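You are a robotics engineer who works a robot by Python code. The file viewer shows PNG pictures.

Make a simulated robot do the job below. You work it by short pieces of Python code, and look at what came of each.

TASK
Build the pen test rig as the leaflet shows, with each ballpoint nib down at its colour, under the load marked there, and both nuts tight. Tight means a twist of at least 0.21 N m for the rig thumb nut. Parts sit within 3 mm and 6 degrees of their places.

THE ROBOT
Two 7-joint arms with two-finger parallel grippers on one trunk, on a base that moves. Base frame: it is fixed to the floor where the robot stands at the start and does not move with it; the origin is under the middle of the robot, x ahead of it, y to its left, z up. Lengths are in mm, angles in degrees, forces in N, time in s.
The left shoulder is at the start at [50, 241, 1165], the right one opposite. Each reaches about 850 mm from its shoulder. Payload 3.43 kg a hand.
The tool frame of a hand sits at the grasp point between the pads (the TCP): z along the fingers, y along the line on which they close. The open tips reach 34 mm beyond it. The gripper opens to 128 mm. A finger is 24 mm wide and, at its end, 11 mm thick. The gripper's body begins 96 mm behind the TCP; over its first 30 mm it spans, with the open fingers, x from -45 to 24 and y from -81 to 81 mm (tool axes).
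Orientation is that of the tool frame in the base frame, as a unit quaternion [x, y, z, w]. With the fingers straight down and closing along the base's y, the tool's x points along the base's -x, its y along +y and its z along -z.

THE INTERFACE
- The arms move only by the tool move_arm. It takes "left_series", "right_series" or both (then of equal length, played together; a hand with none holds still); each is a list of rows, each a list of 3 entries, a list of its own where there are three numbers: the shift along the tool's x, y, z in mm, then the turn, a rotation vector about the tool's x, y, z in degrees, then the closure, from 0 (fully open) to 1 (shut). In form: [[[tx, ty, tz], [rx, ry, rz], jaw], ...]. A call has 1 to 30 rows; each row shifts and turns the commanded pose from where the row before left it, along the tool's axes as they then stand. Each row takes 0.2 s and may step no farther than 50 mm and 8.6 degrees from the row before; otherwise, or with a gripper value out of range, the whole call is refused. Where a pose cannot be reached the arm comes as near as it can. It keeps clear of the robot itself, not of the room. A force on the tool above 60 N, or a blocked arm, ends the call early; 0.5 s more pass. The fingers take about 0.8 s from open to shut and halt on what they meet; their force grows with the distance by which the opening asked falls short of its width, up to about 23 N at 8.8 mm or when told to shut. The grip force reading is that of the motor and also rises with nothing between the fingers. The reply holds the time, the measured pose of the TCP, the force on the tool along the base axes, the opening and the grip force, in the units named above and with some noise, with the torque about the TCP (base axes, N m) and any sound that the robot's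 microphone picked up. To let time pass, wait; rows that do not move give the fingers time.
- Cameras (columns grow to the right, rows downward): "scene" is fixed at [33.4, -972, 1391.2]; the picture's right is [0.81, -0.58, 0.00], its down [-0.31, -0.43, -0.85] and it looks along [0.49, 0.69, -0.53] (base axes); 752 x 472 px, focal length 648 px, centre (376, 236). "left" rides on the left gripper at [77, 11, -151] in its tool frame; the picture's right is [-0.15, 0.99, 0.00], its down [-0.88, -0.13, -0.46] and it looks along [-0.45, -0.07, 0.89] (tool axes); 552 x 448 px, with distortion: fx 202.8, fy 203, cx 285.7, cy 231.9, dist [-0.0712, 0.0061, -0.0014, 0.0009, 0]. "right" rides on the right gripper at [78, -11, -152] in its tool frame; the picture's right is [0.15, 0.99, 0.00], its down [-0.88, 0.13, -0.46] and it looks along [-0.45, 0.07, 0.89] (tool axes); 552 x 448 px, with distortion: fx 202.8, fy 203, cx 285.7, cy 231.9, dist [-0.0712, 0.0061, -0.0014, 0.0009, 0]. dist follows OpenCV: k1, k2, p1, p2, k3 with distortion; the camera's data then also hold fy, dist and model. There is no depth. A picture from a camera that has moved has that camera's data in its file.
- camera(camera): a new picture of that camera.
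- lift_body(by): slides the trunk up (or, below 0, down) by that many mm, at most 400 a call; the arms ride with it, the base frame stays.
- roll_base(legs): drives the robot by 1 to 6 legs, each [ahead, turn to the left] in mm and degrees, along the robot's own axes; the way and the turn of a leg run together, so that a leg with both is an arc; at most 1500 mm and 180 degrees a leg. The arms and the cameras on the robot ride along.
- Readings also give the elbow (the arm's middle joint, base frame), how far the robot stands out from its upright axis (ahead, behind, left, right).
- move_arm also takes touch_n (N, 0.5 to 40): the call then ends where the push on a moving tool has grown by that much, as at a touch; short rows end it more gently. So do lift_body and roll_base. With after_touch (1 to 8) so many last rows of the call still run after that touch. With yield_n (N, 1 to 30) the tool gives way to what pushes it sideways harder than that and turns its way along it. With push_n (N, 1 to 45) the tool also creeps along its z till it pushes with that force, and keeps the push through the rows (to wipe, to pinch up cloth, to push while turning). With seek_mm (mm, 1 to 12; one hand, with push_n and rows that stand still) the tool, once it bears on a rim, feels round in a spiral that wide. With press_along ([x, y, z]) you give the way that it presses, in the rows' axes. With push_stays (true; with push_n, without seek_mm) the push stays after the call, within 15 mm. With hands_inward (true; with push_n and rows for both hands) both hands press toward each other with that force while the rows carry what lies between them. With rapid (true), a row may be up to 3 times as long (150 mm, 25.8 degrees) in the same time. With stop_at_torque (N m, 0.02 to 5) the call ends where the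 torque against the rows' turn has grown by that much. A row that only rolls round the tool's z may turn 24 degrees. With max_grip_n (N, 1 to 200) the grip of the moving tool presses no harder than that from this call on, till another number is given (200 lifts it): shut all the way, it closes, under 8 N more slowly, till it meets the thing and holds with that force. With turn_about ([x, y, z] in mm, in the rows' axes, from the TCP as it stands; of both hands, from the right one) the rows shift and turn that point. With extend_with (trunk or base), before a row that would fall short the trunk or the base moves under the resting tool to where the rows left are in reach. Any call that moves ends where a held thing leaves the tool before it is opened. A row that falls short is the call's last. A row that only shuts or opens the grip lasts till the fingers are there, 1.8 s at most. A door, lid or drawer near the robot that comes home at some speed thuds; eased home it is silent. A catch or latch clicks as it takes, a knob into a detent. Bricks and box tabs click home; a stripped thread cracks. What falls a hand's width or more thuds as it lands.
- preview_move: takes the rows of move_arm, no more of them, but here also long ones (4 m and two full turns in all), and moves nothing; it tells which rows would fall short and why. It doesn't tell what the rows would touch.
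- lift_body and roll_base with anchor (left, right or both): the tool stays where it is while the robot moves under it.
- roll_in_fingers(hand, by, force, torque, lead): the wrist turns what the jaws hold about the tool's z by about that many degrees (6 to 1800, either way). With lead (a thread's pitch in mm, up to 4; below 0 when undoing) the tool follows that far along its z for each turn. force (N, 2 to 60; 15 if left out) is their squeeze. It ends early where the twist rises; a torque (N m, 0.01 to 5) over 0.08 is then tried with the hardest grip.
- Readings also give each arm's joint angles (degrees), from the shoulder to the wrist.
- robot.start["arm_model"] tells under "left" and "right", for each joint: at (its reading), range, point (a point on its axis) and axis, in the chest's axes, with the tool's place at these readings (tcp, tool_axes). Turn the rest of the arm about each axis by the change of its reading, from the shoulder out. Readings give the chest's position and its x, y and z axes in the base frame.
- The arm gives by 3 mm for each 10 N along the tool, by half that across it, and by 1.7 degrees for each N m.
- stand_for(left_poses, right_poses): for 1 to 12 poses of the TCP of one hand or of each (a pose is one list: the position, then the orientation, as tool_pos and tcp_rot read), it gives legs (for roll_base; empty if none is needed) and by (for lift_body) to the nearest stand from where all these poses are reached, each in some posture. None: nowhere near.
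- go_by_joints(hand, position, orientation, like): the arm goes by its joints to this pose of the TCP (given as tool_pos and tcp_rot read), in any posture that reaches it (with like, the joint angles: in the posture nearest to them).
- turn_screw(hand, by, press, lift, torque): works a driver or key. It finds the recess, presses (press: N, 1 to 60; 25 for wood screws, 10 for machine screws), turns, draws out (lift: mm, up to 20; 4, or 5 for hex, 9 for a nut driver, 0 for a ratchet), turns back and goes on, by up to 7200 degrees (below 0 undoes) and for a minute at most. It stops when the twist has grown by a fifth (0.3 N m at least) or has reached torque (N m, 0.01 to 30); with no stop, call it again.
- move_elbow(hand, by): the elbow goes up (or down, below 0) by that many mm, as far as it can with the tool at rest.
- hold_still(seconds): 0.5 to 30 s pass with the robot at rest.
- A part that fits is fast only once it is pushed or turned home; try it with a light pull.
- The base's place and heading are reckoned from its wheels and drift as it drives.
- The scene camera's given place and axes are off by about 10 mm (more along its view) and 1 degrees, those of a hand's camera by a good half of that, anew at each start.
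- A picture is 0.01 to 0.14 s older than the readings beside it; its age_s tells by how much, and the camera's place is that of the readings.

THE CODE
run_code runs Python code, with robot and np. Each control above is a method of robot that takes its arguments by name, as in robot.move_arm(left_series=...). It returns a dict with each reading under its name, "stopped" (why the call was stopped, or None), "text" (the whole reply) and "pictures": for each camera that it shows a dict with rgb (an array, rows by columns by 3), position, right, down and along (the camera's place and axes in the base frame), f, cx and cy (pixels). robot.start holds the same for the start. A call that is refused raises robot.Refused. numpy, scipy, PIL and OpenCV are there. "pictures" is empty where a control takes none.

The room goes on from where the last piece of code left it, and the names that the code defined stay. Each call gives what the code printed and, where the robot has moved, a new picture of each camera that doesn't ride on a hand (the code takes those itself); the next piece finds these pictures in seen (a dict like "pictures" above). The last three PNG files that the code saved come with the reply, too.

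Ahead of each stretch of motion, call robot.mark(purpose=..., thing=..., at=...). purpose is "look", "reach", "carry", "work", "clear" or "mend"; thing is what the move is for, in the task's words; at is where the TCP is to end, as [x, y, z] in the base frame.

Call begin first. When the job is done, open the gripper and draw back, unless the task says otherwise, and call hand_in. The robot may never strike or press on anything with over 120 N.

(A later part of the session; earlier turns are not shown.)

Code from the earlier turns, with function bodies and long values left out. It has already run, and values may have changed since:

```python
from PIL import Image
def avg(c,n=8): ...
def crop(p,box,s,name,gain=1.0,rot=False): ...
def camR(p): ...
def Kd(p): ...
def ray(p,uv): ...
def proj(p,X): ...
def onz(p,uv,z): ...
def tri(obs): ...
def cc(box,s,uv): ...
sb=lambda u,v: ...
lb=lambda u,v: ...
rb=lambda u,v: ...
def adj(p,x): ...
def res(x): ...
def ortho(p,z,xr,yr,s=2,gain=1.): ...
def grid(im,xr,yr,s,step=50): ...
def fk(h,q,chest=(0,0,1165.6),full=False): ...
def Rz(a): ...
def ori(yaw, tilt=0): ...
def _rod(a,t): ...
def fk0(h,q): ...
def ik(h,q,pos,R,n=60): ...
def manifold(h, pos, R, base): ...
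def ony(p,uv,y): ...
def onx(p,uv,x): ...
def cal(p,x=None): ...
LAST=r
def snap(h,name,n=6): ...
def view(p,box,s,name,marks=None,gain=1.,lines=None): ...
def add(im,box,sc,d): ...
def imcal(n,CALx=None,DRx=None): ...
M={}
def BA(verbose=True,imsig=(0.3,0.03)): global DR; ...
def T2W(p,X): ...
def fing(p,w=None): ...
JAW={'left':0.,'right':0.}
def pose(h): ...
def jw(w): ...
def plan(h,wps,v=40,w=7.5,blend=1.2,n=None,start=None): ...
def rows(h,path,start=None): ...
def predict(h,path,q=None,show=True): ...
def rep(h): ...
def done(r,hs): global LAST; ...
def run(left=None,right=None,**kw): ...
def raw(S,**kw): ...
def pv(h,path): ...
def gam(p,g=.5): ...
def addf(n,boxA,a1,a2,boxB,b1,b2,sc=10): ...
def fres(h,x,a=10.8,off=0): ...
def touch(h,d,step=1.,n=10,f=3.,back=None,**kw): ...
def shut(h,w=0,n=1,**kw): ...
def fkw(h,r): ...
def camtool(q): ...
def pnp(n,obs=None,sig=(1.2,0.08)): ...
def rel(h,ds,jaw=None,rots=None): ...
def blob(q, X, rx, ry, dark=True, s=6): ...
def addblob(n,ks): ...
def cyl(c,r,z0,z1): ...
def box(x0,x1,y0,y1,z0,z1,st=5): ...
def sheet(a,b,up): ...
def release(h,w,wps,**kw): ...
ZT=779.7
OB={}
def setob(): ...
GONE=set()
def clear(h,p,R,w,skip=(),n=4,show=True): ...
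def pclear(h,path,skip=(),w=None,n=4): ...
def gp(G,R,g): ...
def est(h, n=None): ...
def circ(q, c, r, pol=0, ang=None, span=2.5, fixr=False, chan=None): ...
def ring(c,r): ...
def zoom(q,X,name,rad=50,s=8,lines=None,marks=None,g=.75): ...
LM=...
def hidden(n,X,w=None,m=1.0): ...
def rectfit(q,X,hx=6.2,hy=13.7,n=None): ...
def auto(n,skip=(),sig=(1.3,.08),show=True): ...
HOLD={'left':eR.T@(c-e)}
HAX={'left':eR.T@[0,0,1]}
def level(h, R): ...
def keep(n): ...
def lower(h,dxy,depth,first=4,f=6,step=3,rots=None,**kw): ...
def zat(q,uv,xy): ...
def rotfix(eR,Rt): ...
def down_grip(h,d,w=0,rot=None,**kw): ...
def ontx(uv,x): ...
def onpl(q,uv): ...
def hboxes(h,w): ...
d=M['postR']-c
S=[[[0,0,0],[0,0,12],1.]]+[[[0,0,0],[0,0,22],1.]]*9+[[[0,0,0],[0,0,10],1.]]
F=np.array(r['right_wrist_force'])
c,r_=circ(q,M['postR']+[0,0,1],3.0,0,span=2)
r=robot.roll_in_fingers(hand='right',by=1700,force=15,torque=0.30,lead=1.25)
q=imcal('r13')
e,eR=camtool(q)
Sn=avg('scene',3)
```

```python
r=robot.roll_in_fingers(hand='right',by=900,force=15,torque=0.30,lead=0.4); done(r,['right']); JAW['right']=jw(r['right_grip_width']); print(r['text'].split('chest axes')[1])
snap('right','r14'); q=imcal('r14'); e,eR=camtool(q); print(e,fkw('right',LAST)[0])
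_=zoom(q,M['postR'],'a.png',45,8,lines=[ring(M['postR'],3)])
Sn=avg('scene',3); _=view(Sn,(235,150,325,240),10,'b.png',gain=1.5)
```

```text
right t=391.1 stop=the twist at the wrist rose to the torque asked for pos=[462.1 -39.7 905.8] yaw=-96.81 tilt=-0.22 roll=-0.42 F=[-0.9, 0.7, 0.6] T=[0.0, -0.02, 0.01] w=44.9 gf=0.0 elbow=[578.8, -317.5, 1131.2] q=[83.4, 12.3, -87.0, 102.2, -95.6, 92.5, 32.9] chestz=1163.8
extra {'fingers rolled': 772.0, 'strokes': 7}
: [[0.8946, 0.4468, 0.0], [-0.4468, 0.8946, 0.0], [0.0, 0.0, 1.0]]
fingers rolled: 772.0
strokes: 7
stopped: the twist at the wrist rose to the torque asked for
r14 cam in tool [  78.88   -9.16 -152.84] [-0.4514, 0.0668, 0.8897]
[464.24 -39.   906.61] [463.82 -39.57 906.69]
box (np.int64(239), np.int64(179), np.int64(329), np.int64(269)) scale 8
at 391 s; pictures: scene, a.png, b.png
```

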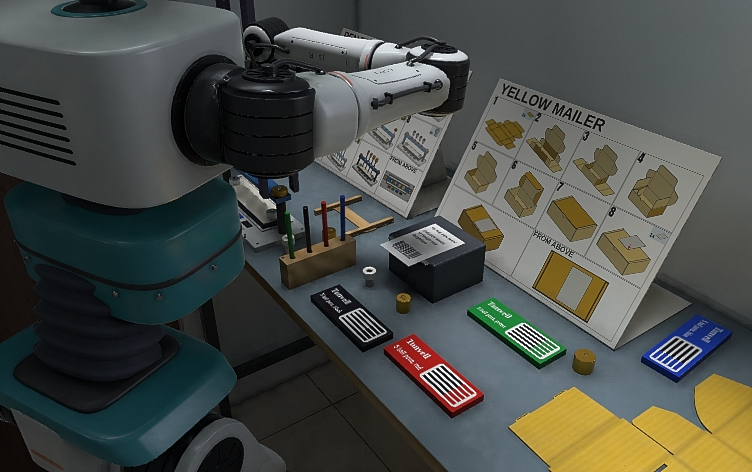

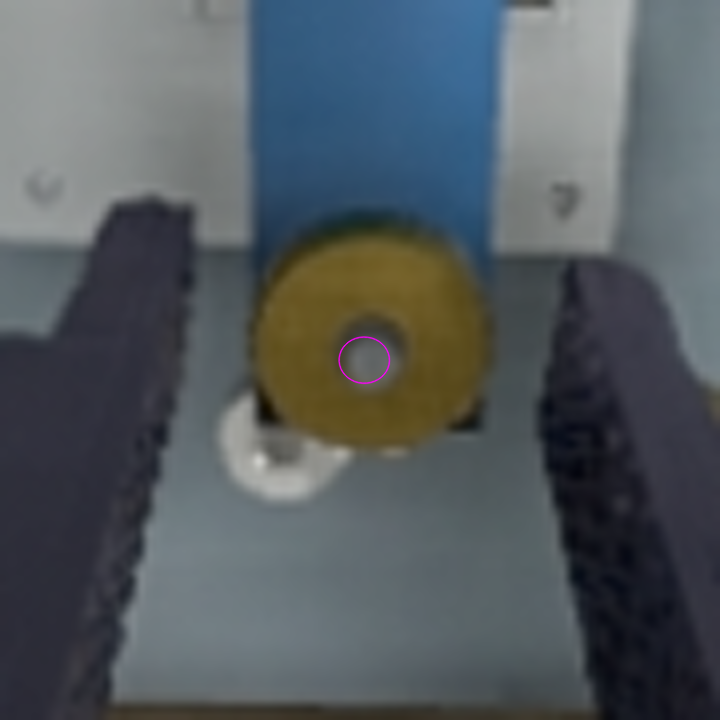

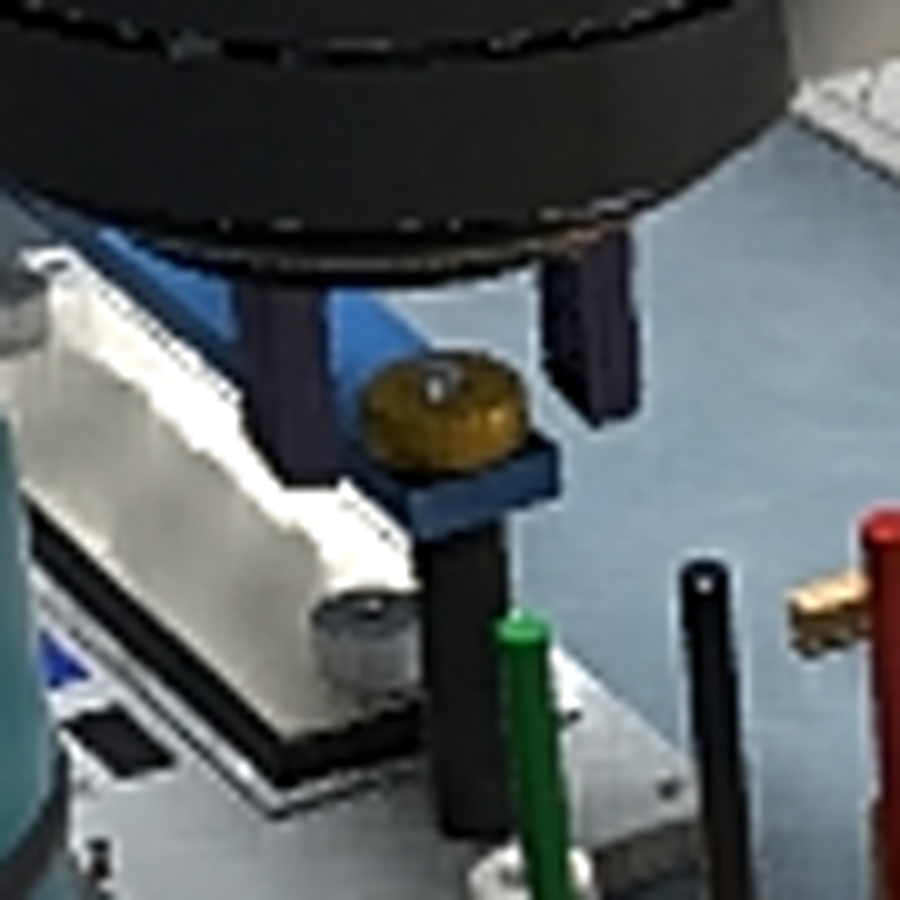

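```python
OB['nutRp']=cyl(M['postR'],15,870,880); GONE.update({'postL','postR'})
OB['postLp']=cyl(M['postL'],4,880,885); OB['postRp']=cyl(M['postR'],4,880,885); setob()
for k in ('bushA','bushB','bushC','bushD'): LM[k]=(11,1)
for k,r_ in (('wL',9.7),('wB',11),('wC',12.5),('wD',13.7)): LM[k]=(r_,0)
Rg=ori(-90,0); G=np.array([M['bushB'][0],M['bushB'][1],833.7]); clear('right',G,Rg,35,skip=('bushB','table'))
p0,_=pose('right')
robot.mark(purpose='reach',thing='first bush',at=G.round(0).tolist())
pa=plan('right',[(p0+[0,0,24],None,None,20),(G+[0,0,98],Rg,35,25),(G+[0,0,35],None,None,25)],blend=1); predict('right',pa); pclear('right',pa); pv('right',pa)
run(right=pa); snap('right','r15'); q=auto('r15'); e,eR=camtool(q); print(e,est('right','r15')[0])
c,r_=circ(q,M['bushB'],11,1)
_=view(gam(q,.9),(130,0,430,300),3.5,'a.png',M,lines=[ring(c,r_),ring([c[0],c[1],797.8],r_),ring([c[0],c[1],ZT],7.15)])
```

```text
clear [('base', (19.4, 'tip-1')), ('bar', (21.3, 'fing1')), ('nutRp', (22.3, 'fing1')), ('spR', (28.9, 'fing1'))]
right elbow end [ 586. -356. 1109.] ymax -317.0 zmin 1109.0 q end [  79.   19.  -91.  114. -101.   90.   31.] margin [ 85.  35.  56.  29.  63.  20. 139.]
path clear [('nutRp', (6.5, 'tip1', 0)), ('bar', (12.0, 'tip1', 0)), ('postRp', (17.4, 'tip1', 0)), ('spR', (24.7, 'tip1', 0))]
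preview every row is in reach
right t=393.0 stop=None pos=[450.8 -90.  868.7] yaw=-89.84 tilt=0.00 roll=0.00 F=[0.6, -0.4, -1.0] T=[-0.02, 0.0, 0.0] w=34.7 gf=0.1 elbow=[589.1, -358.4, 1109.4] q=[79.5, 19.6, -90.6, 113.5, -100.6, 90.1, 30.4] chestz=1163.8
extra {"right joints allow a turn about the tool's z of": [150.0, -200.0]}
r15 cam in tool [  79.03   -9.98 -155.  ] [-0.4513, 0.0637, 0.8901]
r15 corr [-0.42  0.51 -1.43] {'H3': [-0.0, -0.2], 'blue': [-0.0, 0.3], 'black': [0.1, 0.0]}
[451.13 -88.49 870.26] [451.13 -89.43 870.22]
circle [448.35 -88.45 808.29] d=22.01 inl 46 / 72
at 393 s; pictures: scene, a.png
```

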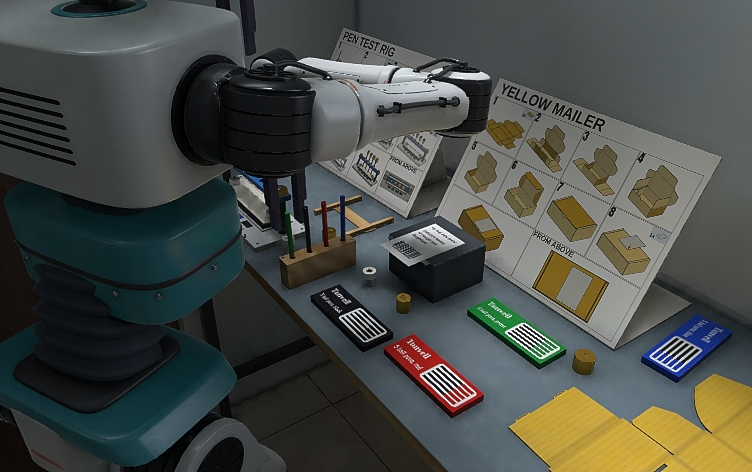

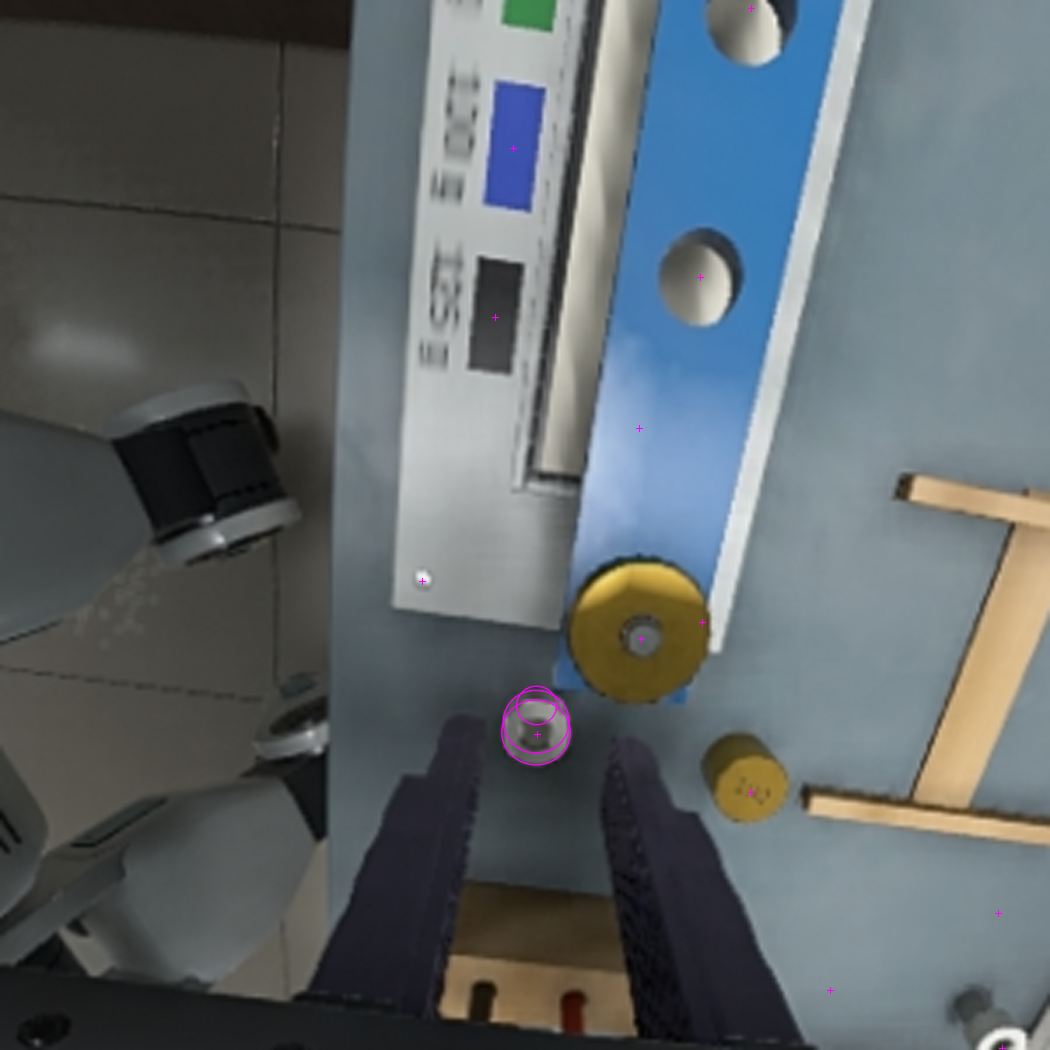

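```python
d=np.array([448.55,-88.6,833.9])-e; print(d,rotfix(eR,Rg))
down_grip('right',d,rot=rotfix(eR,Rg))
snap('right','r16'); q=auto('r16',skip=('bushB',)); e,eR=camtool(q); print(e,est('right','r16')[0])
c,r_=circ(q,M['bushB'],4.5,-1,span=2.2); c2,r2=circ(q,M['bushB'],11,1,ang=[(-140,-40)],fixr=True)
HOLD['right']=eR.T@(c-e); HAX['right']=eR.T@[0,0,1]; print(HOLD['right'],HAX['right'])
_=zoom(q,c,'a.png',45,10,lines=[ring(c,r_),ring(c,11)],g=.6)
```

```text
[ -2.58  -0.11 -36.36] [ 0.02 -0.15 -0.26]
right t=394.8 stop=None pos=[448.6 -89.7 833.8] yaw=-89.84 tilt=0.00 roll=0.00 F=[-0.2, 0.3, 0.3] T=[-0.01, 0.02, -0.01] w=20.8 gf=22.9 elbow=[585.1, -356.9, 1090.8] q=[76.0, 19.1, -94.0, 111.9, -105.3, 87.1, 30.2] chestz=1163.8
extra {"right joints allow a turn about the tool's z of": [150.0, -200.0]}
r16 cam in tool [  78.13  -11.78 -152.7 ] [-0.4509, 0.0649, 0.8903]
r16 corr [ 0.19  1.27 -0.54] {'scr_FR': [-0.2, -0.3], 'H3': [0.0, -0.0], 'black': [0.0, 0.2]}
[447.84 -88.12 833.86] [448.14 -89.45 833.88]
circle [449.64 -88.43 808.29] d=9.21 inl 28 / 72
circle [447.41 -88.34 808.29] d=22.00 inl 21 / 25
[-0.34  1.86 25.56] [ 0. -0. -1.]
box (np.int64(242), np.int64(178), np.int64(332), np.int64(268)) scale 10
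at 395 s; pictures: scene, a.png
```

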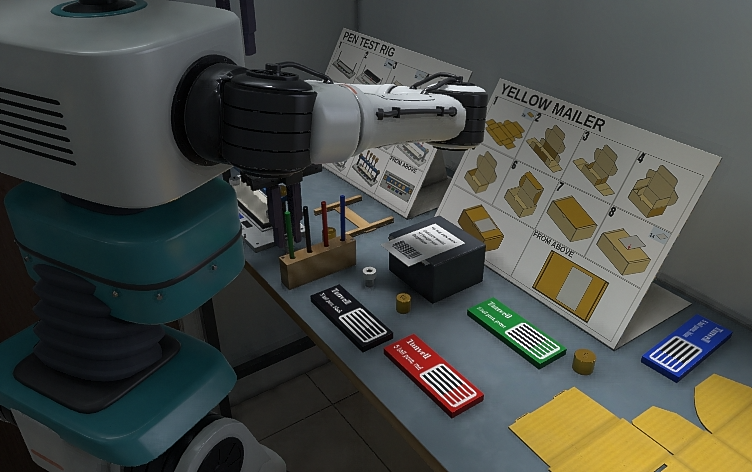

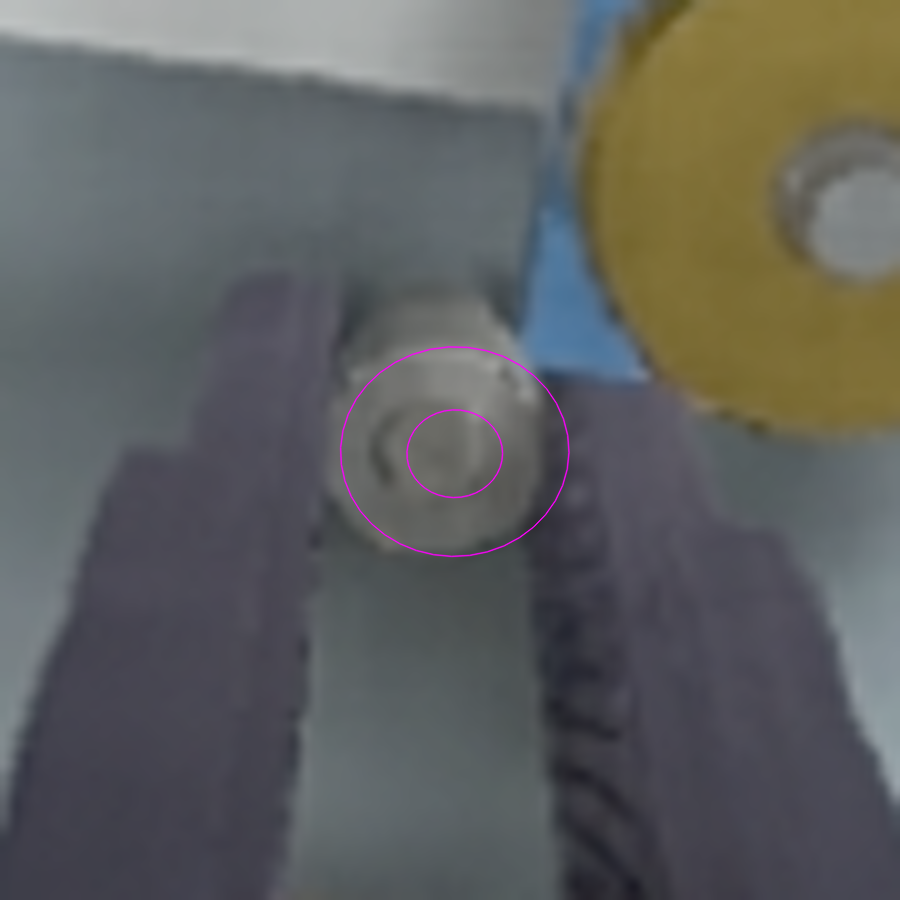

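```python
HOLD['right']=np.array([-0.3,0.0,25.56]); HAX['right']=np.array([0,0,-1.]) if isinstance(HAX,dict) else None
GONE.add('bushB'); setob()
import inspect
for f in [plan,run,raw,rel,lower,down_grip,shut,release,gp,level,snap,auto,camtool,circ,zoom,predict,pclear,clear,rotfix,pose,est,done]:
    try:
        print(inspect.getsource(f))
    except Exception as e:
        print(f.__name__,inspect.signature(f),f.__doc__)
print(pose('right'),pose('left'),JAW)
print({k:np.round(v,1) for k,v in M.items()})
print(LM.keys(),GONE)
```

```text
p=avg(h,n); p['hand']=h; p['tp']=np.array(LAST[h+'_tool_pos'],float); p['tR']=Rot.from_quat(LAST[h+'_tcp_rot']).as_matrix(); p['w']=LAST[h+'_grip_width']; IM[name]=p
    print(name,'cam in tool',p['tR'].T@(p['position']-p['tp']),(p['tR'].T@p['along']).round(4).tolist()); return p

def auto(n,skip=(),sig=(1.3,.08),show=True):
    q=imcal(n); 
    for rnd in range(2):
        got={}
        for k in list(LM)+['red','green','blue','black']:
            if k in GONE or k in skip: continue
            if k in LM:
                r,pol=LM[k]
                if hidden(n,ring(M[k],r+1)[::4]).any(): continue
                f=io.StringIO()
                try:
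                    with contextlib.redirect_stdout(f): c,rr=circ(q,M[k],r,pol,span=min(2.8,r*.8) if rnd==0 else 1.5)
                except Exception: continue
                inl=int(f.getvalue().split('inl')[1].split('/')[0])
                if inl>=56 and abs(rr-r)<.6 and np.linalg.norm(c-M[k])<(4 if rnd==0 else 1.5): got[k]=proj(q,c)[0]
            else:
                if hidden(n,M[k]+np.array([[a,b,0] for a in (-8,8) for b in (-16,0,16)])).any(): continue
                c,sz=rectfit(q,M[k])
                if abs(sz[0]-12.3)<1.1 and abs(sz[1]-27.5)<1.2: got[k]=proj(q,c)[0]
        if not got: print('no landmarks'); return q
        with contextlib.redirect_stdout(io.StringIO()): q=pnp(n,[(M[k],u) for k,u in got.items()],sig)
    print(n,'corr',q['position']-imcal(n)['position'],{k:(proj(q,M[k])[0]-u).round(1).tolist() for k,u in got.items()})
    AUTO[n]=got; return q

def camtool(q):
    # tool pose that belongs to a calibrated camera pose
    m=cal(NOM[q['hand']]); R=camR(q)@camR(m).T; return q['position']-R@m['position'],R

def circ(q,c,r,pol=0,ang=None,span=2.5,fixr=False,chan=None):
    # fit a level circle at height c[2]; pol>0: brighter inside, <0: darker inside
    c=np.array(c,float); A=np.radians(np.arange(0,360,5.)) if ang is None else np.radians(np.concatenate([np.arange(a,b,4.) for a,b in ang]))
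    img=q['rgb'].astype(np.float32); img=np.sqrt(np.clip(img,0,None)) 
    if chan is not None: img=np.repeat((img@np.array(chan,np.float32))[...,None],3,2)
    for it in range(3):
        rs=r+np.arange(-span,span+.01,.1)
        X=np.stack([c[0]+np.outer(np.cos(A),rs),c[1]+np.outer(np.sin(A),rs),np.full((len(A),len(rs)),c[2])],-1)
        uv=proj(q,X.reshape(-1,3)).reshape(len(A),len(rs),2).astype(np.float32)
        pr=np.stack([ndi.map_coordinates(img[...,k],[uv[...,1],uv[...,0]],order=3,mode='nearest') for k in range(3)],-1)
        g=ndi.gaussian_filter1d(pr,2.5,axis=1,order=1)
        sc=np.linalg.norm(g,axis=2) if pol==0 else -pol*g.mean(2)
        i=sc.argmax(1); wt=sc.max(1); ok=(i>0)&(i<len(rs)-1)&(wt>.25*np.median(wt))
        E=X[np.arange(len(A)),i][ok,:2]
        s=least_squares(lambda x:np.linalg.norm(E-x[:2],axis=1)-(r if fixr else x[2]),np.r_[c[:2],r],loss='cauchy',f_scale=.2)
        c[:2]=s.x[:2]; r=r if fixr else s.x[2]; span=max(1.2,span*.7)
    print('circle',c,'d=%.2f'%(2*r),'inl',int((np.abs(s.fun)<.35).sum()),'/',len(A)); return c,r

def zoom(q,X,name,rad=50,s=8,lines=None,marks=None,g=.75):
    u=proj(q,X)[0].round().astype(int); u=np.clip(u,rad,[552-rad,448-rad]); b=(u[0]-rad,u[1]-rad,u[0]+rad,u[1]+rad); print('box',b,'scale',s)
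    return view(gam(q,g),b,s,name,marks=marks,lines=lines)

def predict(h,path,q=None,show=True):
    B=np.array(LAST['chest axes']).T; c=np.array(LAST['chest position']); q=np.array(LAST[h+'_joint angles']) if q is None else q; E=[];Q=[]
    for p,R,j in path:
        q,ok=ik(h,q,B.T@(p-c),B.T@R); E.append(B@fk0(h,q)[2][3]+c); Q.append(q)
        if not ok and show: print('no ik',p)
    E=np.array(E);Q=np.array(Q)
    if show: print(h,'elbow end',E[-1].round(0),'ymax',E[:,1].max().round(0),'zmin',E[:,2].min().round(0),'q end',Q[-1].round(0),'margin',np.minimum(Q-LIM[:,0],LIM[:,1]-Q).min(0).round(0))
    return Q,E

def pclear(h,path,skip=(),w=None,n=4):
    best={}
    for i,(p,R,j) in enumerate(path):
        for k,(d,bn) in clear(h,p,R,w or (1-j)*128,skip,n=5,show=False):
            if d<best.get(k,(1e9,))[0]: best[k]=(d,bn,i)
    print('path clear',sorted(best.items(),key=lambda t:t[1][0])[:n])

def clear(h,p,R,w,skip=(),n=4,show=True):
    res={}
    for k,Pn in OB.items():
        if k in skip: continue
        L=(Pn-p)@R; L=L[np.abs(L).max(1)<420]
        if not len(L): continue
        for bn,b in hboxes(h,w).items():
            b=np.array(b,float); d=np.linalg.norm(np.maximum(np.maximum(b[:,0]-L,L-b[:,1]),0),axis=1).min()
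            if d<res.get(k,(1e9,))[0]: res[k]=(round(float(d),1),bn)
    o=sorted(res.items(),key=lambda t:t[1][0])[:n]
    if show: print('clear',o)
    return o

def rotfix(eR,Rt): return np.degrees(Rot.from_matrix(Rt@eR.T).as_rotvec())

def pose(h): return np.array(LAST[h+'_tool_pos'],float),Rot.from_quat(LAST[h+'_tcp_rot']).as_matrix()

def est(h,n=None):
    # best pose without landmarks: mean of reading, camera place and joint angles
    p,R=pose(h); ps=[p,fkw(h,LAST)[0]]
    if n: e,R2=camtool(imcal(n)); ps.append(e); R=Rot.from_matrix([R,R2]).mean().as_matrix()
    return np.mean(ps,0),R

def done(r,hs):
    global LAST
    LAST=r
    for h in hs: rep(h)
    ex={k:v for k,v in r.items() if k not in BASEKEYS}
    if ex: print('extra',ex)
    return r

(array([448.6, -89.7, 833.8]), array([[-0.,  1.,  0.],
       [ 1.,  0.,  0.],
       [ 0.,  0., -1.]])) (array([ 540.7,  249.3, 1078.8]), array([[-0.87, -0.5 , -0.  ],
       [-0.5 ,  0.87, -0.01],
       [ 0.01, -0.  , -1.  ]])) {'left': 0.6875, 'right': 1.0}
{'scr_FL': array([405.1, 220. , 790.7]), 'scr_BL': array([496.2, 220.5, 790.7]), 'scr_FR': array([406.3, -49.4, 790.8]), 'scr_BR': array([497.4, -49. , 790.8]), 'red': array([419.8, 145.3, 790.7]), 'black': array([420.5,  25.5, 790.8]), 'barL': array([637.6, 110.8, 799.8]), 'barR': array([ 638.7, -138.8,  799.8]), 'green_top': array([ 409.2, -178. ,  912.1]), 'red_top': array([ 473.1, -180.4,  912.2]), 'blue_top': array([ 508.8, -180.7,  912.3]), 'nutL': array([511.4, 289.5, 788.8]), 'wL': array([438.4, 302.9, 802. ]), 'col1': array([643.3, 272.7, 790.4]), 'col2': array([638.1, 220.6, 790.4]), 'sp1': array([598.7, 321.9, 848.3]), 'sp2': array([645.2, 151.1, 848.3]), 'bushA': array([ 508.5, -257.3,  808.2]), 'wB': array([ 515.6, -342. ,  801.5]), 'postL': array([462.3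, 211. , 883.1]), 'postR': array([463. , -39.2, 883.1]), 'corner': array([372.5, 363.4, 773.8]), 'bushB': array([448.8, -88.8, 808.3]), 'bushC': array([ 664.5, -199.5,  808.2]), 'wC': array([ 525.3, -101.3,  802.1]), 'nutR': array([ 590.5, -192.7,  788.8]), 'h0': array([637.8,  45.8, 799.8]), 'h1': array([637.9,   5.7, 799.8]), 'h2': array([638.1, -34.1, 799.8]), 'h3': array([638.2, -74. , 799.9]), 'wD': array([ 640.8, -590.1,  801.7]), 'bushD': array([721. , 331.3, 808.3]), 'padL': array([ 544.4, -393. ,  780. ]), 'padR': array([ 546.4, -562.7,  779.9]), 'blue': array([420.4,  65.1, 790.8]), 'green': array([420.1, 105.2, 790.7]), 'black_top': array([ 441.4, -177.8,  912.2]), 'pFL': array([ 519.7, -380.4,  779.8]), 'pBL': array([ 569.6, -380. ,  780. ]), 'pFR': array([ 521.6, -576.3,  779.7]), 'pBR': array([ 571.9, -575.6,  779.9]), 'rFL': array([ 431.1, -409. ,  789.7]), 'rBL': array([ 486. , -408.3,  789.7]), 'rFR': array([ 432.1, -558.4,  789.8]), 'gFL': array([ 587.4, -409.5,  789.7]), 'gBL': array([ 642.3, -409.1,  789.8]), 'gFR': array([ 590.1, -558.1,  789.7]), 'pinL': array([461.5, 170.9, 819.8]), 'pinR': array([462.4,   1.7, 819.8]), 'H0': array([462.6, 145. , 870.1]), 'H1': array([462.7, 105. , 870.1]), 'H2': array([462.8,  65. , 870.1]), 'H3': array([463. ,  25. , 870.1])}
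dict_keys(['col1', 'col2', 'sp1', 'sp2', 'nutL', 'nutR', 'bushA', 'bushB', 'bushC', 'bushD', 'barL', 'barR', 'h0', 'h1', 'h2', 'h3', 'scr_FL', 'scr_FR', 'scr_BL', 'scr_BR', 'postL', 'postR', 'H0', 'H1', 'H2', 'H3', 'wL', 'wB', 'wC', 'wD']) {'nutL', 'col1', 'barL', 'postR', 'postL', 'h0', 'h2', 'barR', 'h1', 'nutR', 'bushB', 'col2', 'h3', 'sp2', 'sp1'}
at 395 s; pictures: none, as the robot has not moved
```

```python
q=imcal('r16'); view(gam(q,.75),(186,190,386,390),4,'a.png')
```

```text
at 395 s; pictures: a.png
```

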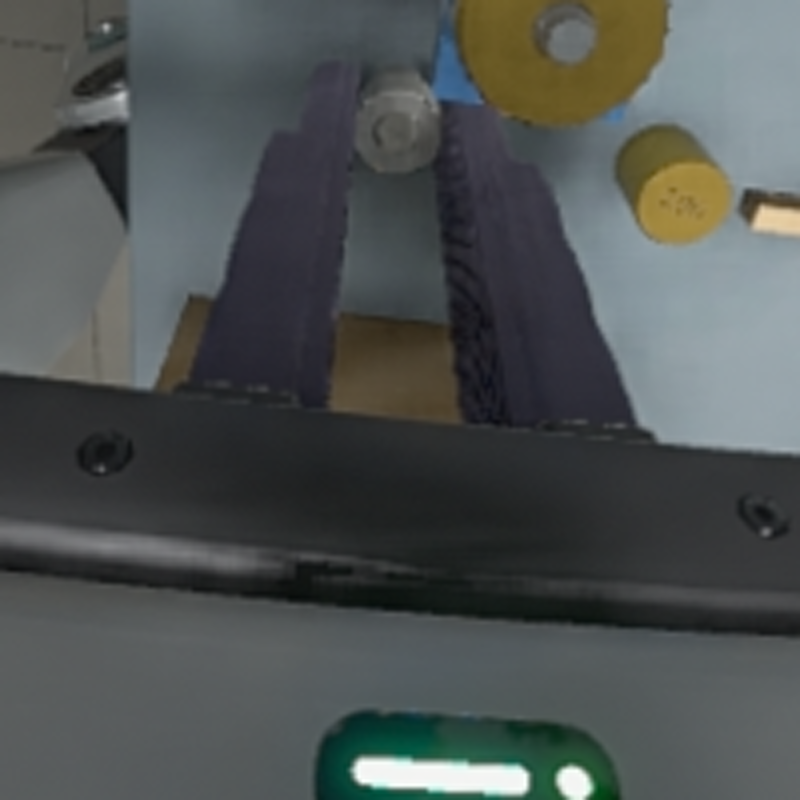

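```python
h='right'; R=ori(-90); p,_=pose(h)
BL=28.5
tg=gp(M['H1']+[0,0,BL+5],R,HOLD[h])
pa=plan(h,[(p+[0,0,40],R,None,25),(p+[3,0,122],R,None,40),(tg+[0,-20,28],R,None,42),(tg+[0,0,14],R,None,20),(tg,R,None,10)])
predict(h,pa); pclear(h,pa,w=21); print(len(pa))
robot.mark(purpose='carry',thing='white bush',at=(tg-[0,0,23]).tolist())
run(right=pa)
snap(h,'r17'); q=auto('r17'); e,eR=camtool(q); print(e,rotfix(eR,R),'target',tg)
Bc=e+eR@HOLD[h]
zoom(q,M['H1']+[0,0,15],'a.png',rad=45,s=10,lines=[ring(Bc,11),ring(Bc-[0,0,BL],7.15),ring(M['H1'],7.55),ring(M['H0'],7.55)])
Image.fromarray(gam(q,.75)['rgb'].astype(np.uint8)).save('b.png')
```

```text
right elbow end [ 504. -192. 1153.] ymax -192.0 zmin 1095.0 q end [ 88. -15. -86.  60. -94.  93.  12.] margin [ 80.   8.  54.  29.  60.  18. 140.]
path clear [('bar', (22.1, 'fing1', 0)), ('nutRp', (22.9, 'fing1', 0)), ('base', (25.8, 'tip1', 0)), ('spR', (29.6, 'fing1', 0))]
12
right t=397.6 stop=None pos=[463.3 107.  929.5] yaw=-89.84 tilt=0.08 roll=-0.08 F=[0.5, 0.9, 0.2] T=[-0.01, 0.01, 0.01] w=20.8 gf=23.1 elbow=[503.8, -189.8, 1153.3] q=[87.6, -15.4, -86.3, 59.6, -94.0, 92.6, 11.3] chestz=1163.8
extra {"right joints allow a turn about the tool's z of": [160.0, -180.0]}
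r17 cam in tool [  77.42  -11.29 -151.39] [-0.4495, 0.0663, 0.8907]
r17 corr [-0.09 -0.27 -0.12] {'bushD': [-0.1, 0.0], 'scr_FL': [-0.1, -0.1], 'scr_BL': [0.4, -0.2], 'red': [-0.1, 0.1], 'green': [0.1, 0.3]}
[462.83 106.45 928.61] [-0.04 -0.12 -0.17] target [462.72 105.3  929.16]
box (np.int64(240), np.int64(172), np.int64(330), np.int64(262)) scale 10
at 398 s; pictures: scene, a.png, b.png
```

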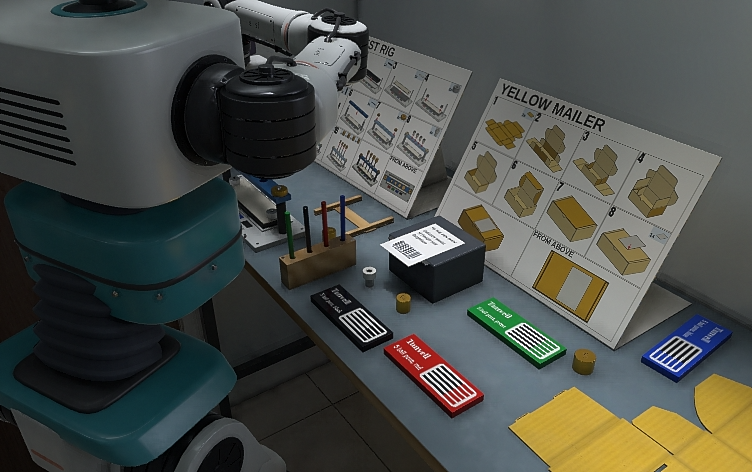

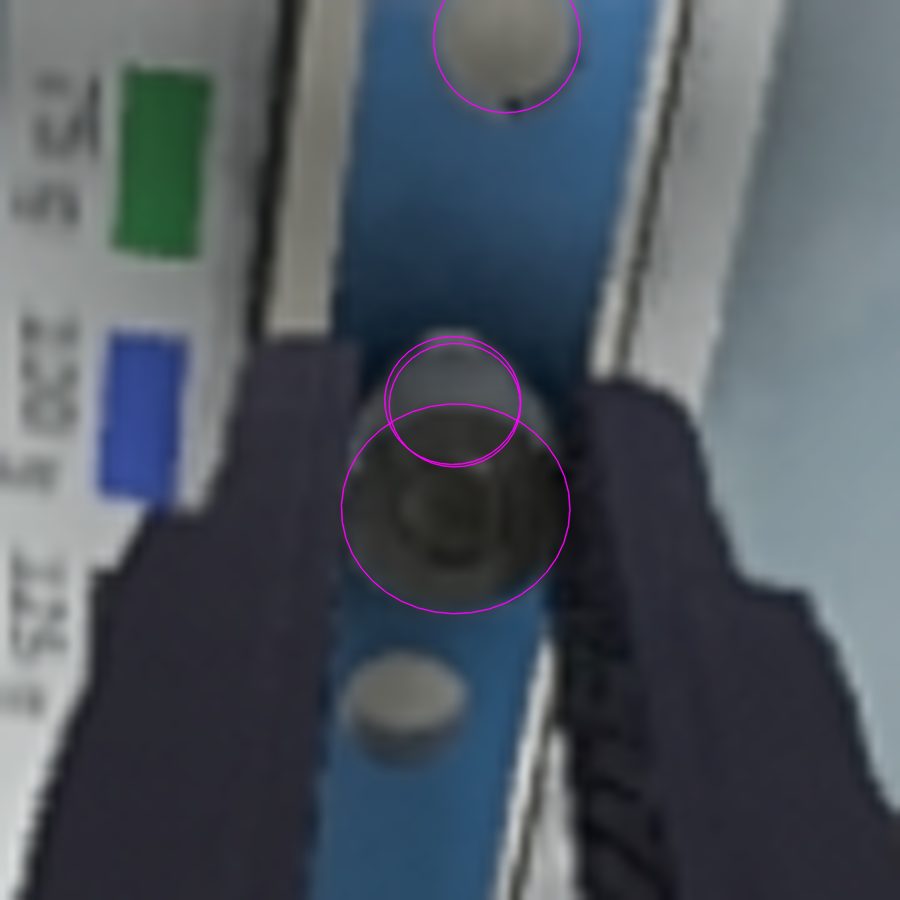

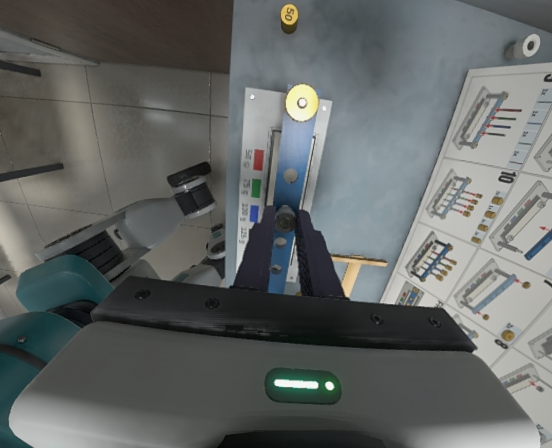

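```python
c0,r0=circ(q,M['H0'],7.5,1,span=1.5)
c2,r2=circ(q,M['H2'],7.5,0,span=1.5)
cb,rb=circ(q,Bc,11,0,ang=[(200,340)],span=2,fixr=True)
cb2,rb2=circ(q,Bc-[0,0,BL],7.15,1,ang=[(35,145)],span=2,fixr=True)
cb3,rb3=circ(q,Bc-[0,0,10.4],11,1,ang=[(20,55),(125,160)],span=2,fixr=True)
print(Bc)
a=zoom(q,M['H1']+[0,0,15],'a.png',rad=24,s=20,g=.45)
a=zoom(q,M['H1']+[0,0,15],'b.png',rad=24,s=20,g=.45,lines=[ring(Bc,11),ring(Bc-[0,0,10.4],11),ring(Bc-[0,0,BL],7.15),ring(Bc,4.5)])
```

```text
circle [462.23 145.59 870.1 ] d=13.91 inl 57 / 72
circle [462.21  65.17 870.1 ] d=15.52 inl 41 / 72
circle [462.47 106.4  903.05] d=22.00 inl 25 / 35
circle [461.96 107.58 874.55] d=14.30 inl 23 / 28
circle [462.24 106.68 892.65] d=22.00 inl 13 / 18
[462.78 106.17 903.05]
box (np.int64(261), np.int64(193), np.int64(309), np.int64(241)) scale 20
box (np.int64(261), np.int64(193), np.int64(309), np.int64(241)) scale 20
at 398 s; pictures: a.png, b.png
```

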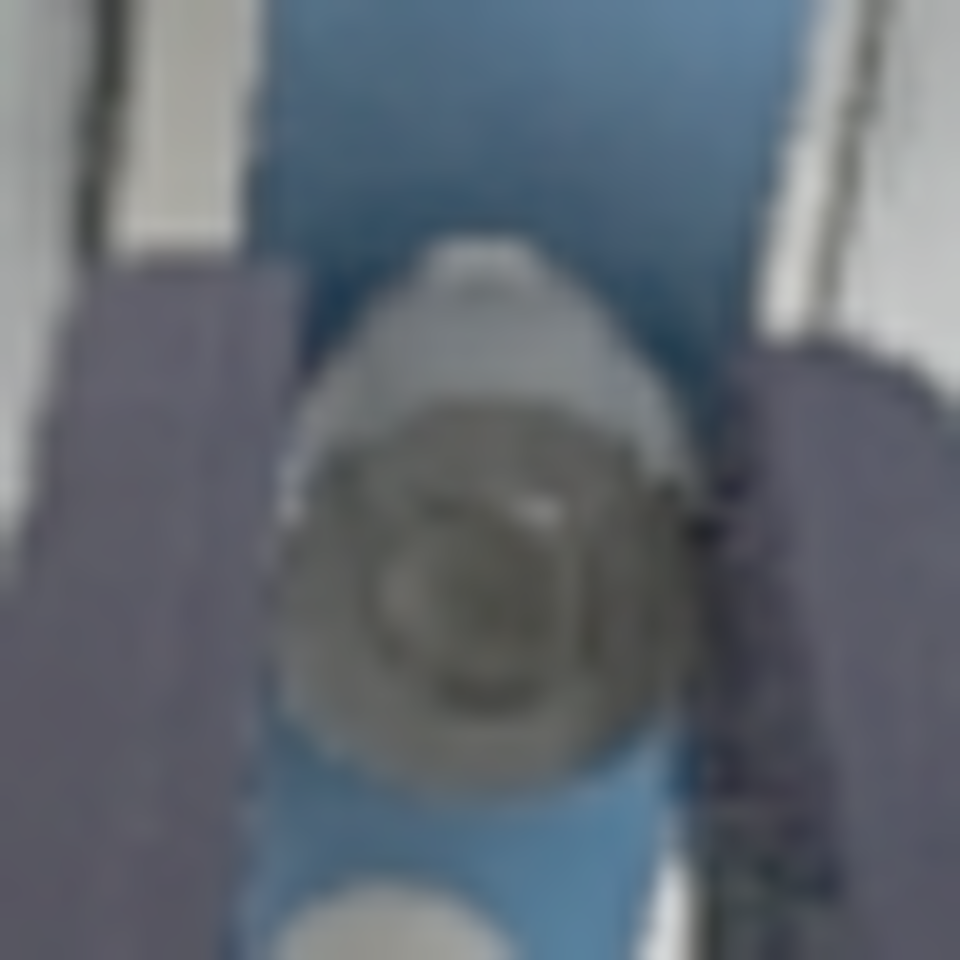

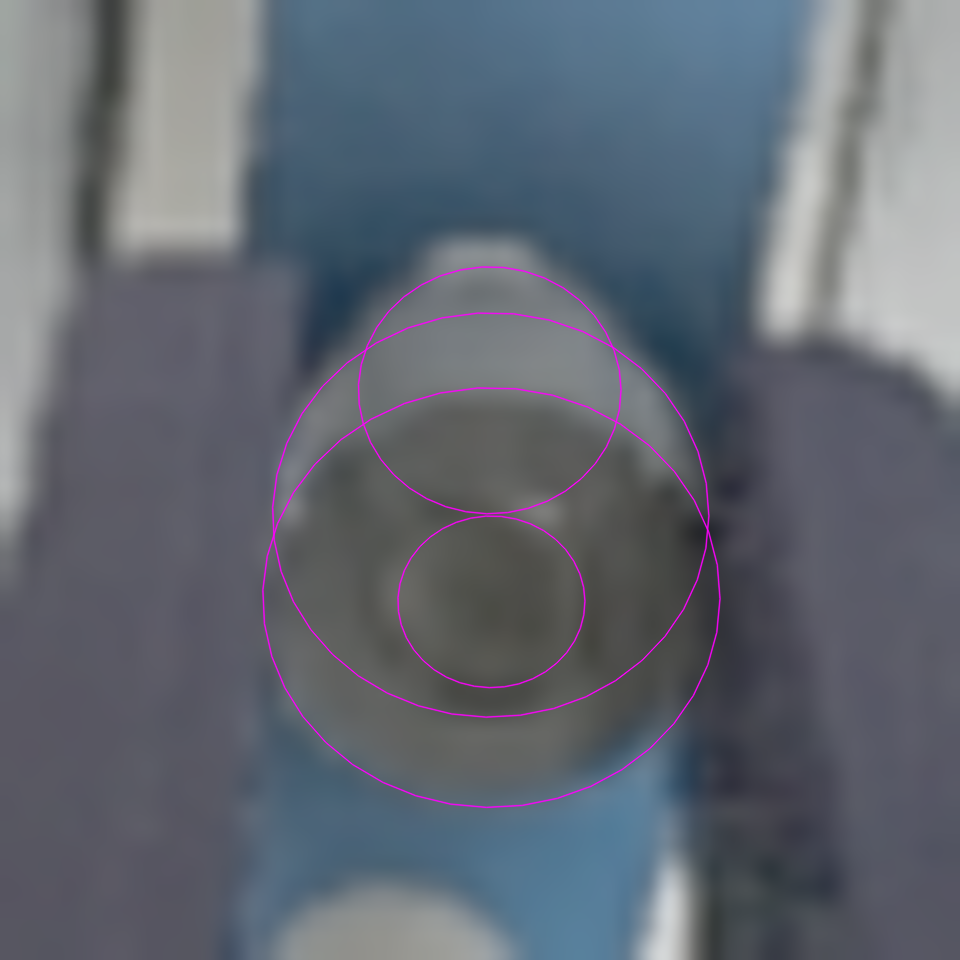

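```python
ims=[]
for n in ['r16','r17']:
    qq=imcal(n); e_,R_=camtool(qq); B_=e_+R_@HOLD[h]
    ims.append(view(gam(qq,.5),(261,193,309,241),12,None,lines=[ring(B_,11),ring(B_-[0,0,10.4],11),ring(B_-[0,0,BL],7.15)]))
    ims.append(view(gam(qq,.5),(261,193,309,241),12,None))
Image.fromarray(np.vstack([np.hstack(ims[:2]),np.hstack(ims[2:])])).save('a.png')
ims=[]
for n,k in [('r15','bushB'),('r15','bushA'),('r17','bushD'),('l45','bushD')]:
    qq=imcal(n); B_=M[k]; u=np.clip(proj(qq,B_-[0,0,12])[0].round().astype(int),24,[528,424]); b=(u[0]-24,u[1]-24,u[0]+24,u[1]+24)
    ims.append(view(gam(qq,.7),b,12,None,lines=[ring(B_,11),ring(B_-[0,0,10.4],11),ring(B_-[0,0,BL],7.15)]))
Image.fromarray(np.vstack([np.hstack(ims[:2]),np.hstack(ims[2:])])).save('b.png')
```

```text
at 398 s; pictures: a.png, b.png
```

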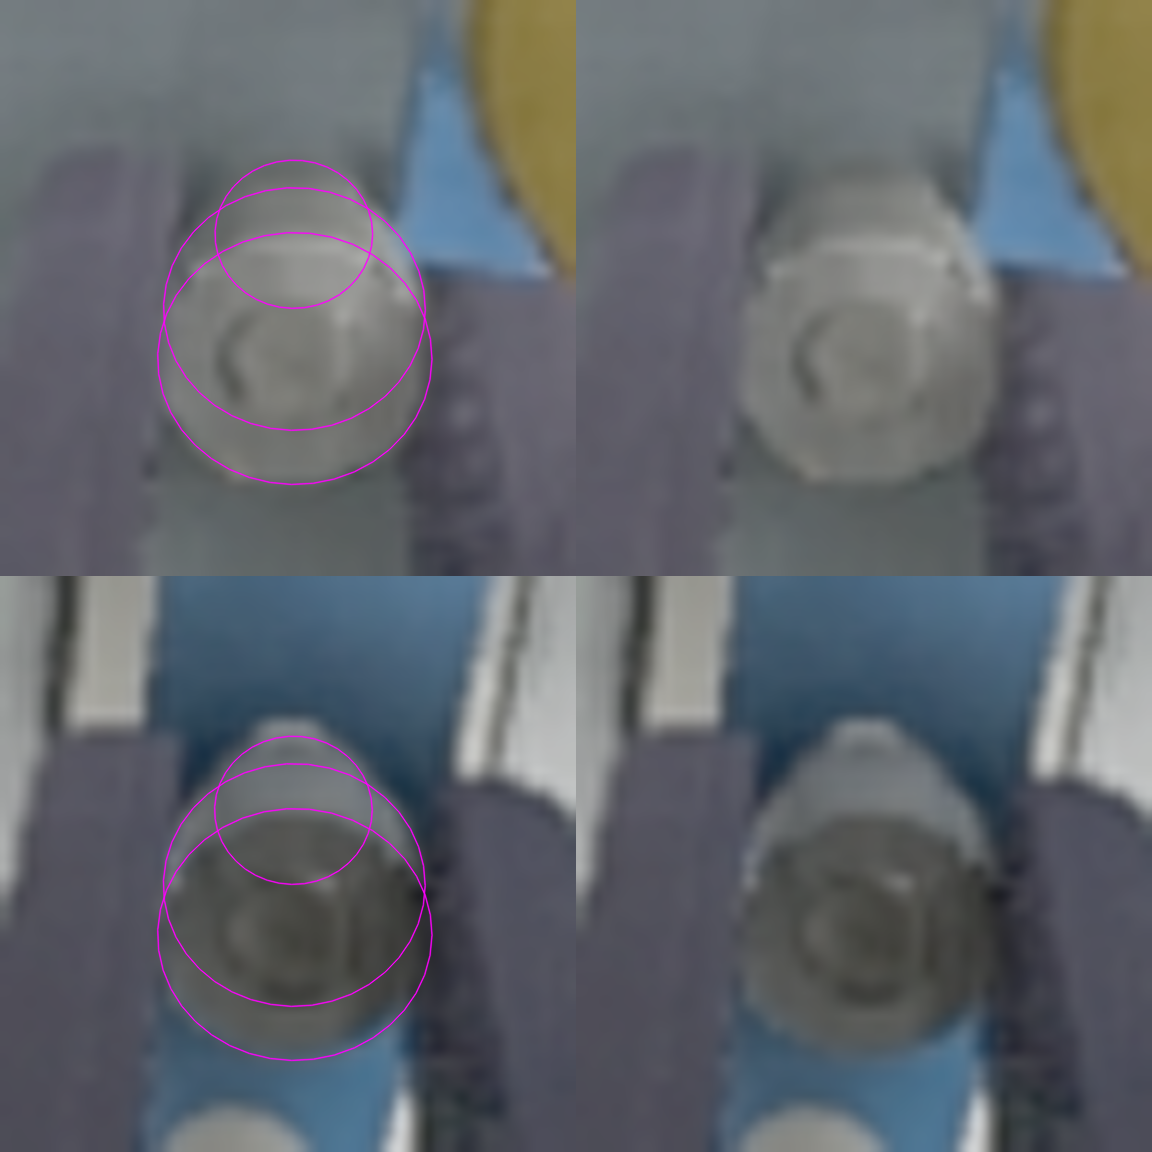

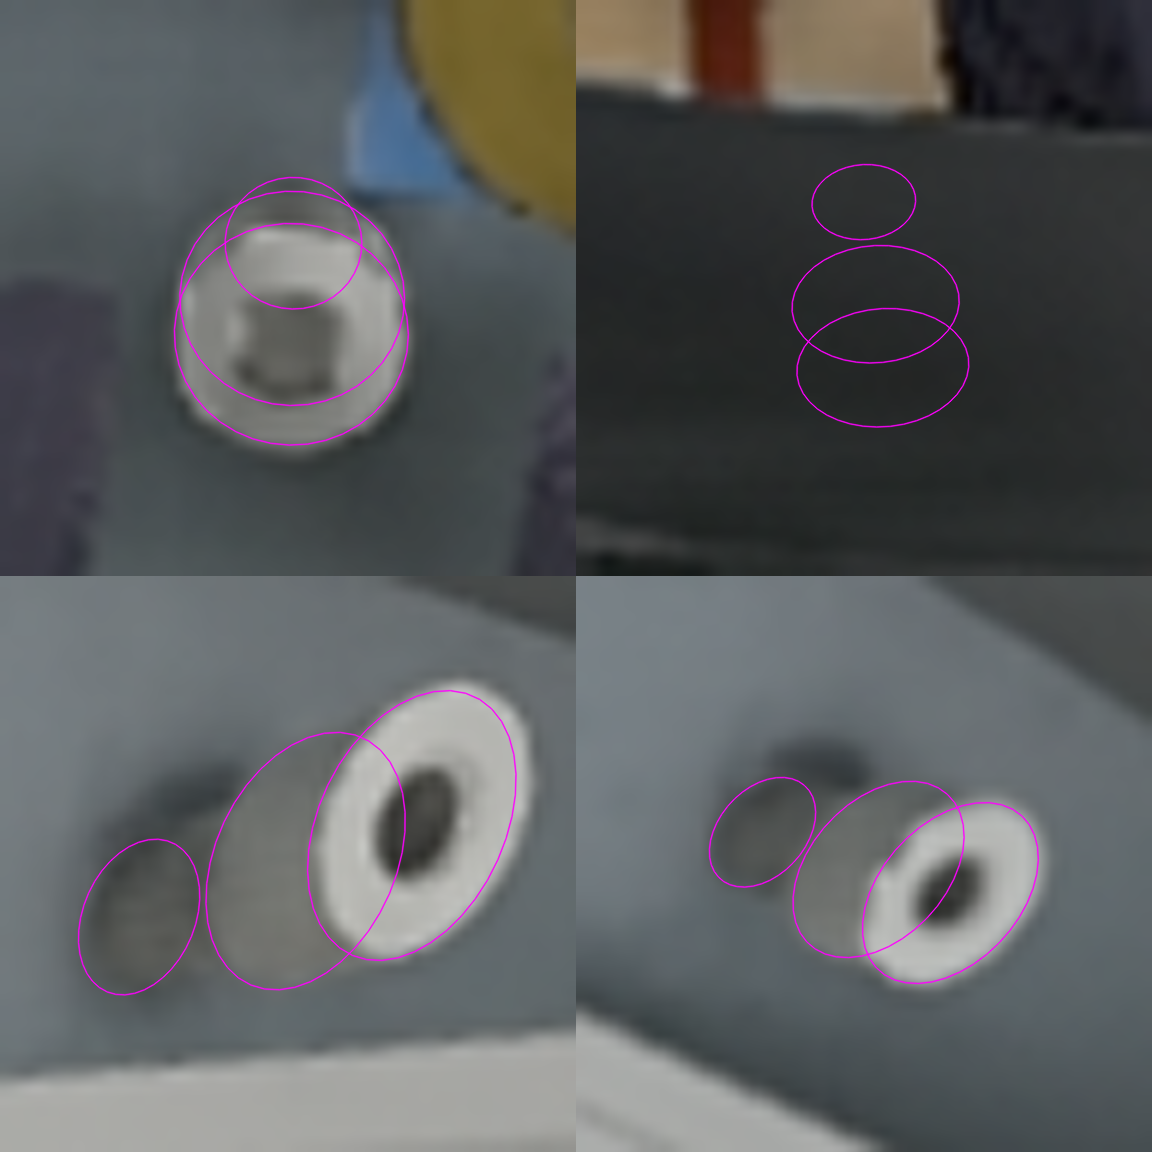

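```python
robot.mark(purpose='carry',thing='white bush',at=[462.7,105.3,905.8])
r=lower(h,(-0.15,-1.15),24.5,first=2.5,f=5,step=3)
snap(h,'r18'); q=auto('r18',skip=('H1',)); e,eR=camtool(q); print(e,rotfix(eR,R),'flange top',e+eR@HOLD[h])
Bc=e+eR@HOLD[h]
zoom(q,M['H1']+[0,0,8],'a.png',rad=40,s=10,g=.5,lines=[ring(Bc,11)])
```

```text
right t=400.0 stop=stopped in row 9 (right hand): the force on the tool changed by as much as was asked; the commanded pose now lies on the row's line, as far along as the tool got pos=[463.3 105.  906.6] yaw=-89.84 tilt=0.00 roll=0.00 F=[0.5, -0.4, 0.7] T=[0.01, -0.02, 0.01] w=20.8 gf=22.8 elbow=[503.2, -193.8, 1139.3] q=[85.6, -15.1, -88.0, 60.1, -95.1, 90.6, 11.5] chestz=1163.7
extra {"right joints allow a turn about the tool's z of": [160.0, -180.0], 'stopped in row 9 (right hand)': "the force on the tool changed by as much as was asked; the commanded pose now lies on the row's line, as far along as the tool got"}
r18 cam in tool [  78.03  -11.78 -153.  ] [-0.4526, 0.0641, 0.8895]
r18 corr [0.25 0.4  1.13] {'scr_FL': [-0.1, 0.0], 'scr_BL': [0.1, -0.1], 'red': [-0.0, -0.1], 'green': [0.0, 0.2]}
[462.54 105.33 908.77] [ 0.04 -0.1  -0.18] flange top [462.5  105.01 883.21]
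box (np.int64(245), np.int64(181), np.int64(325), np.int64(261)) scale 10
at 400 s; pictures: scene, a.png
```

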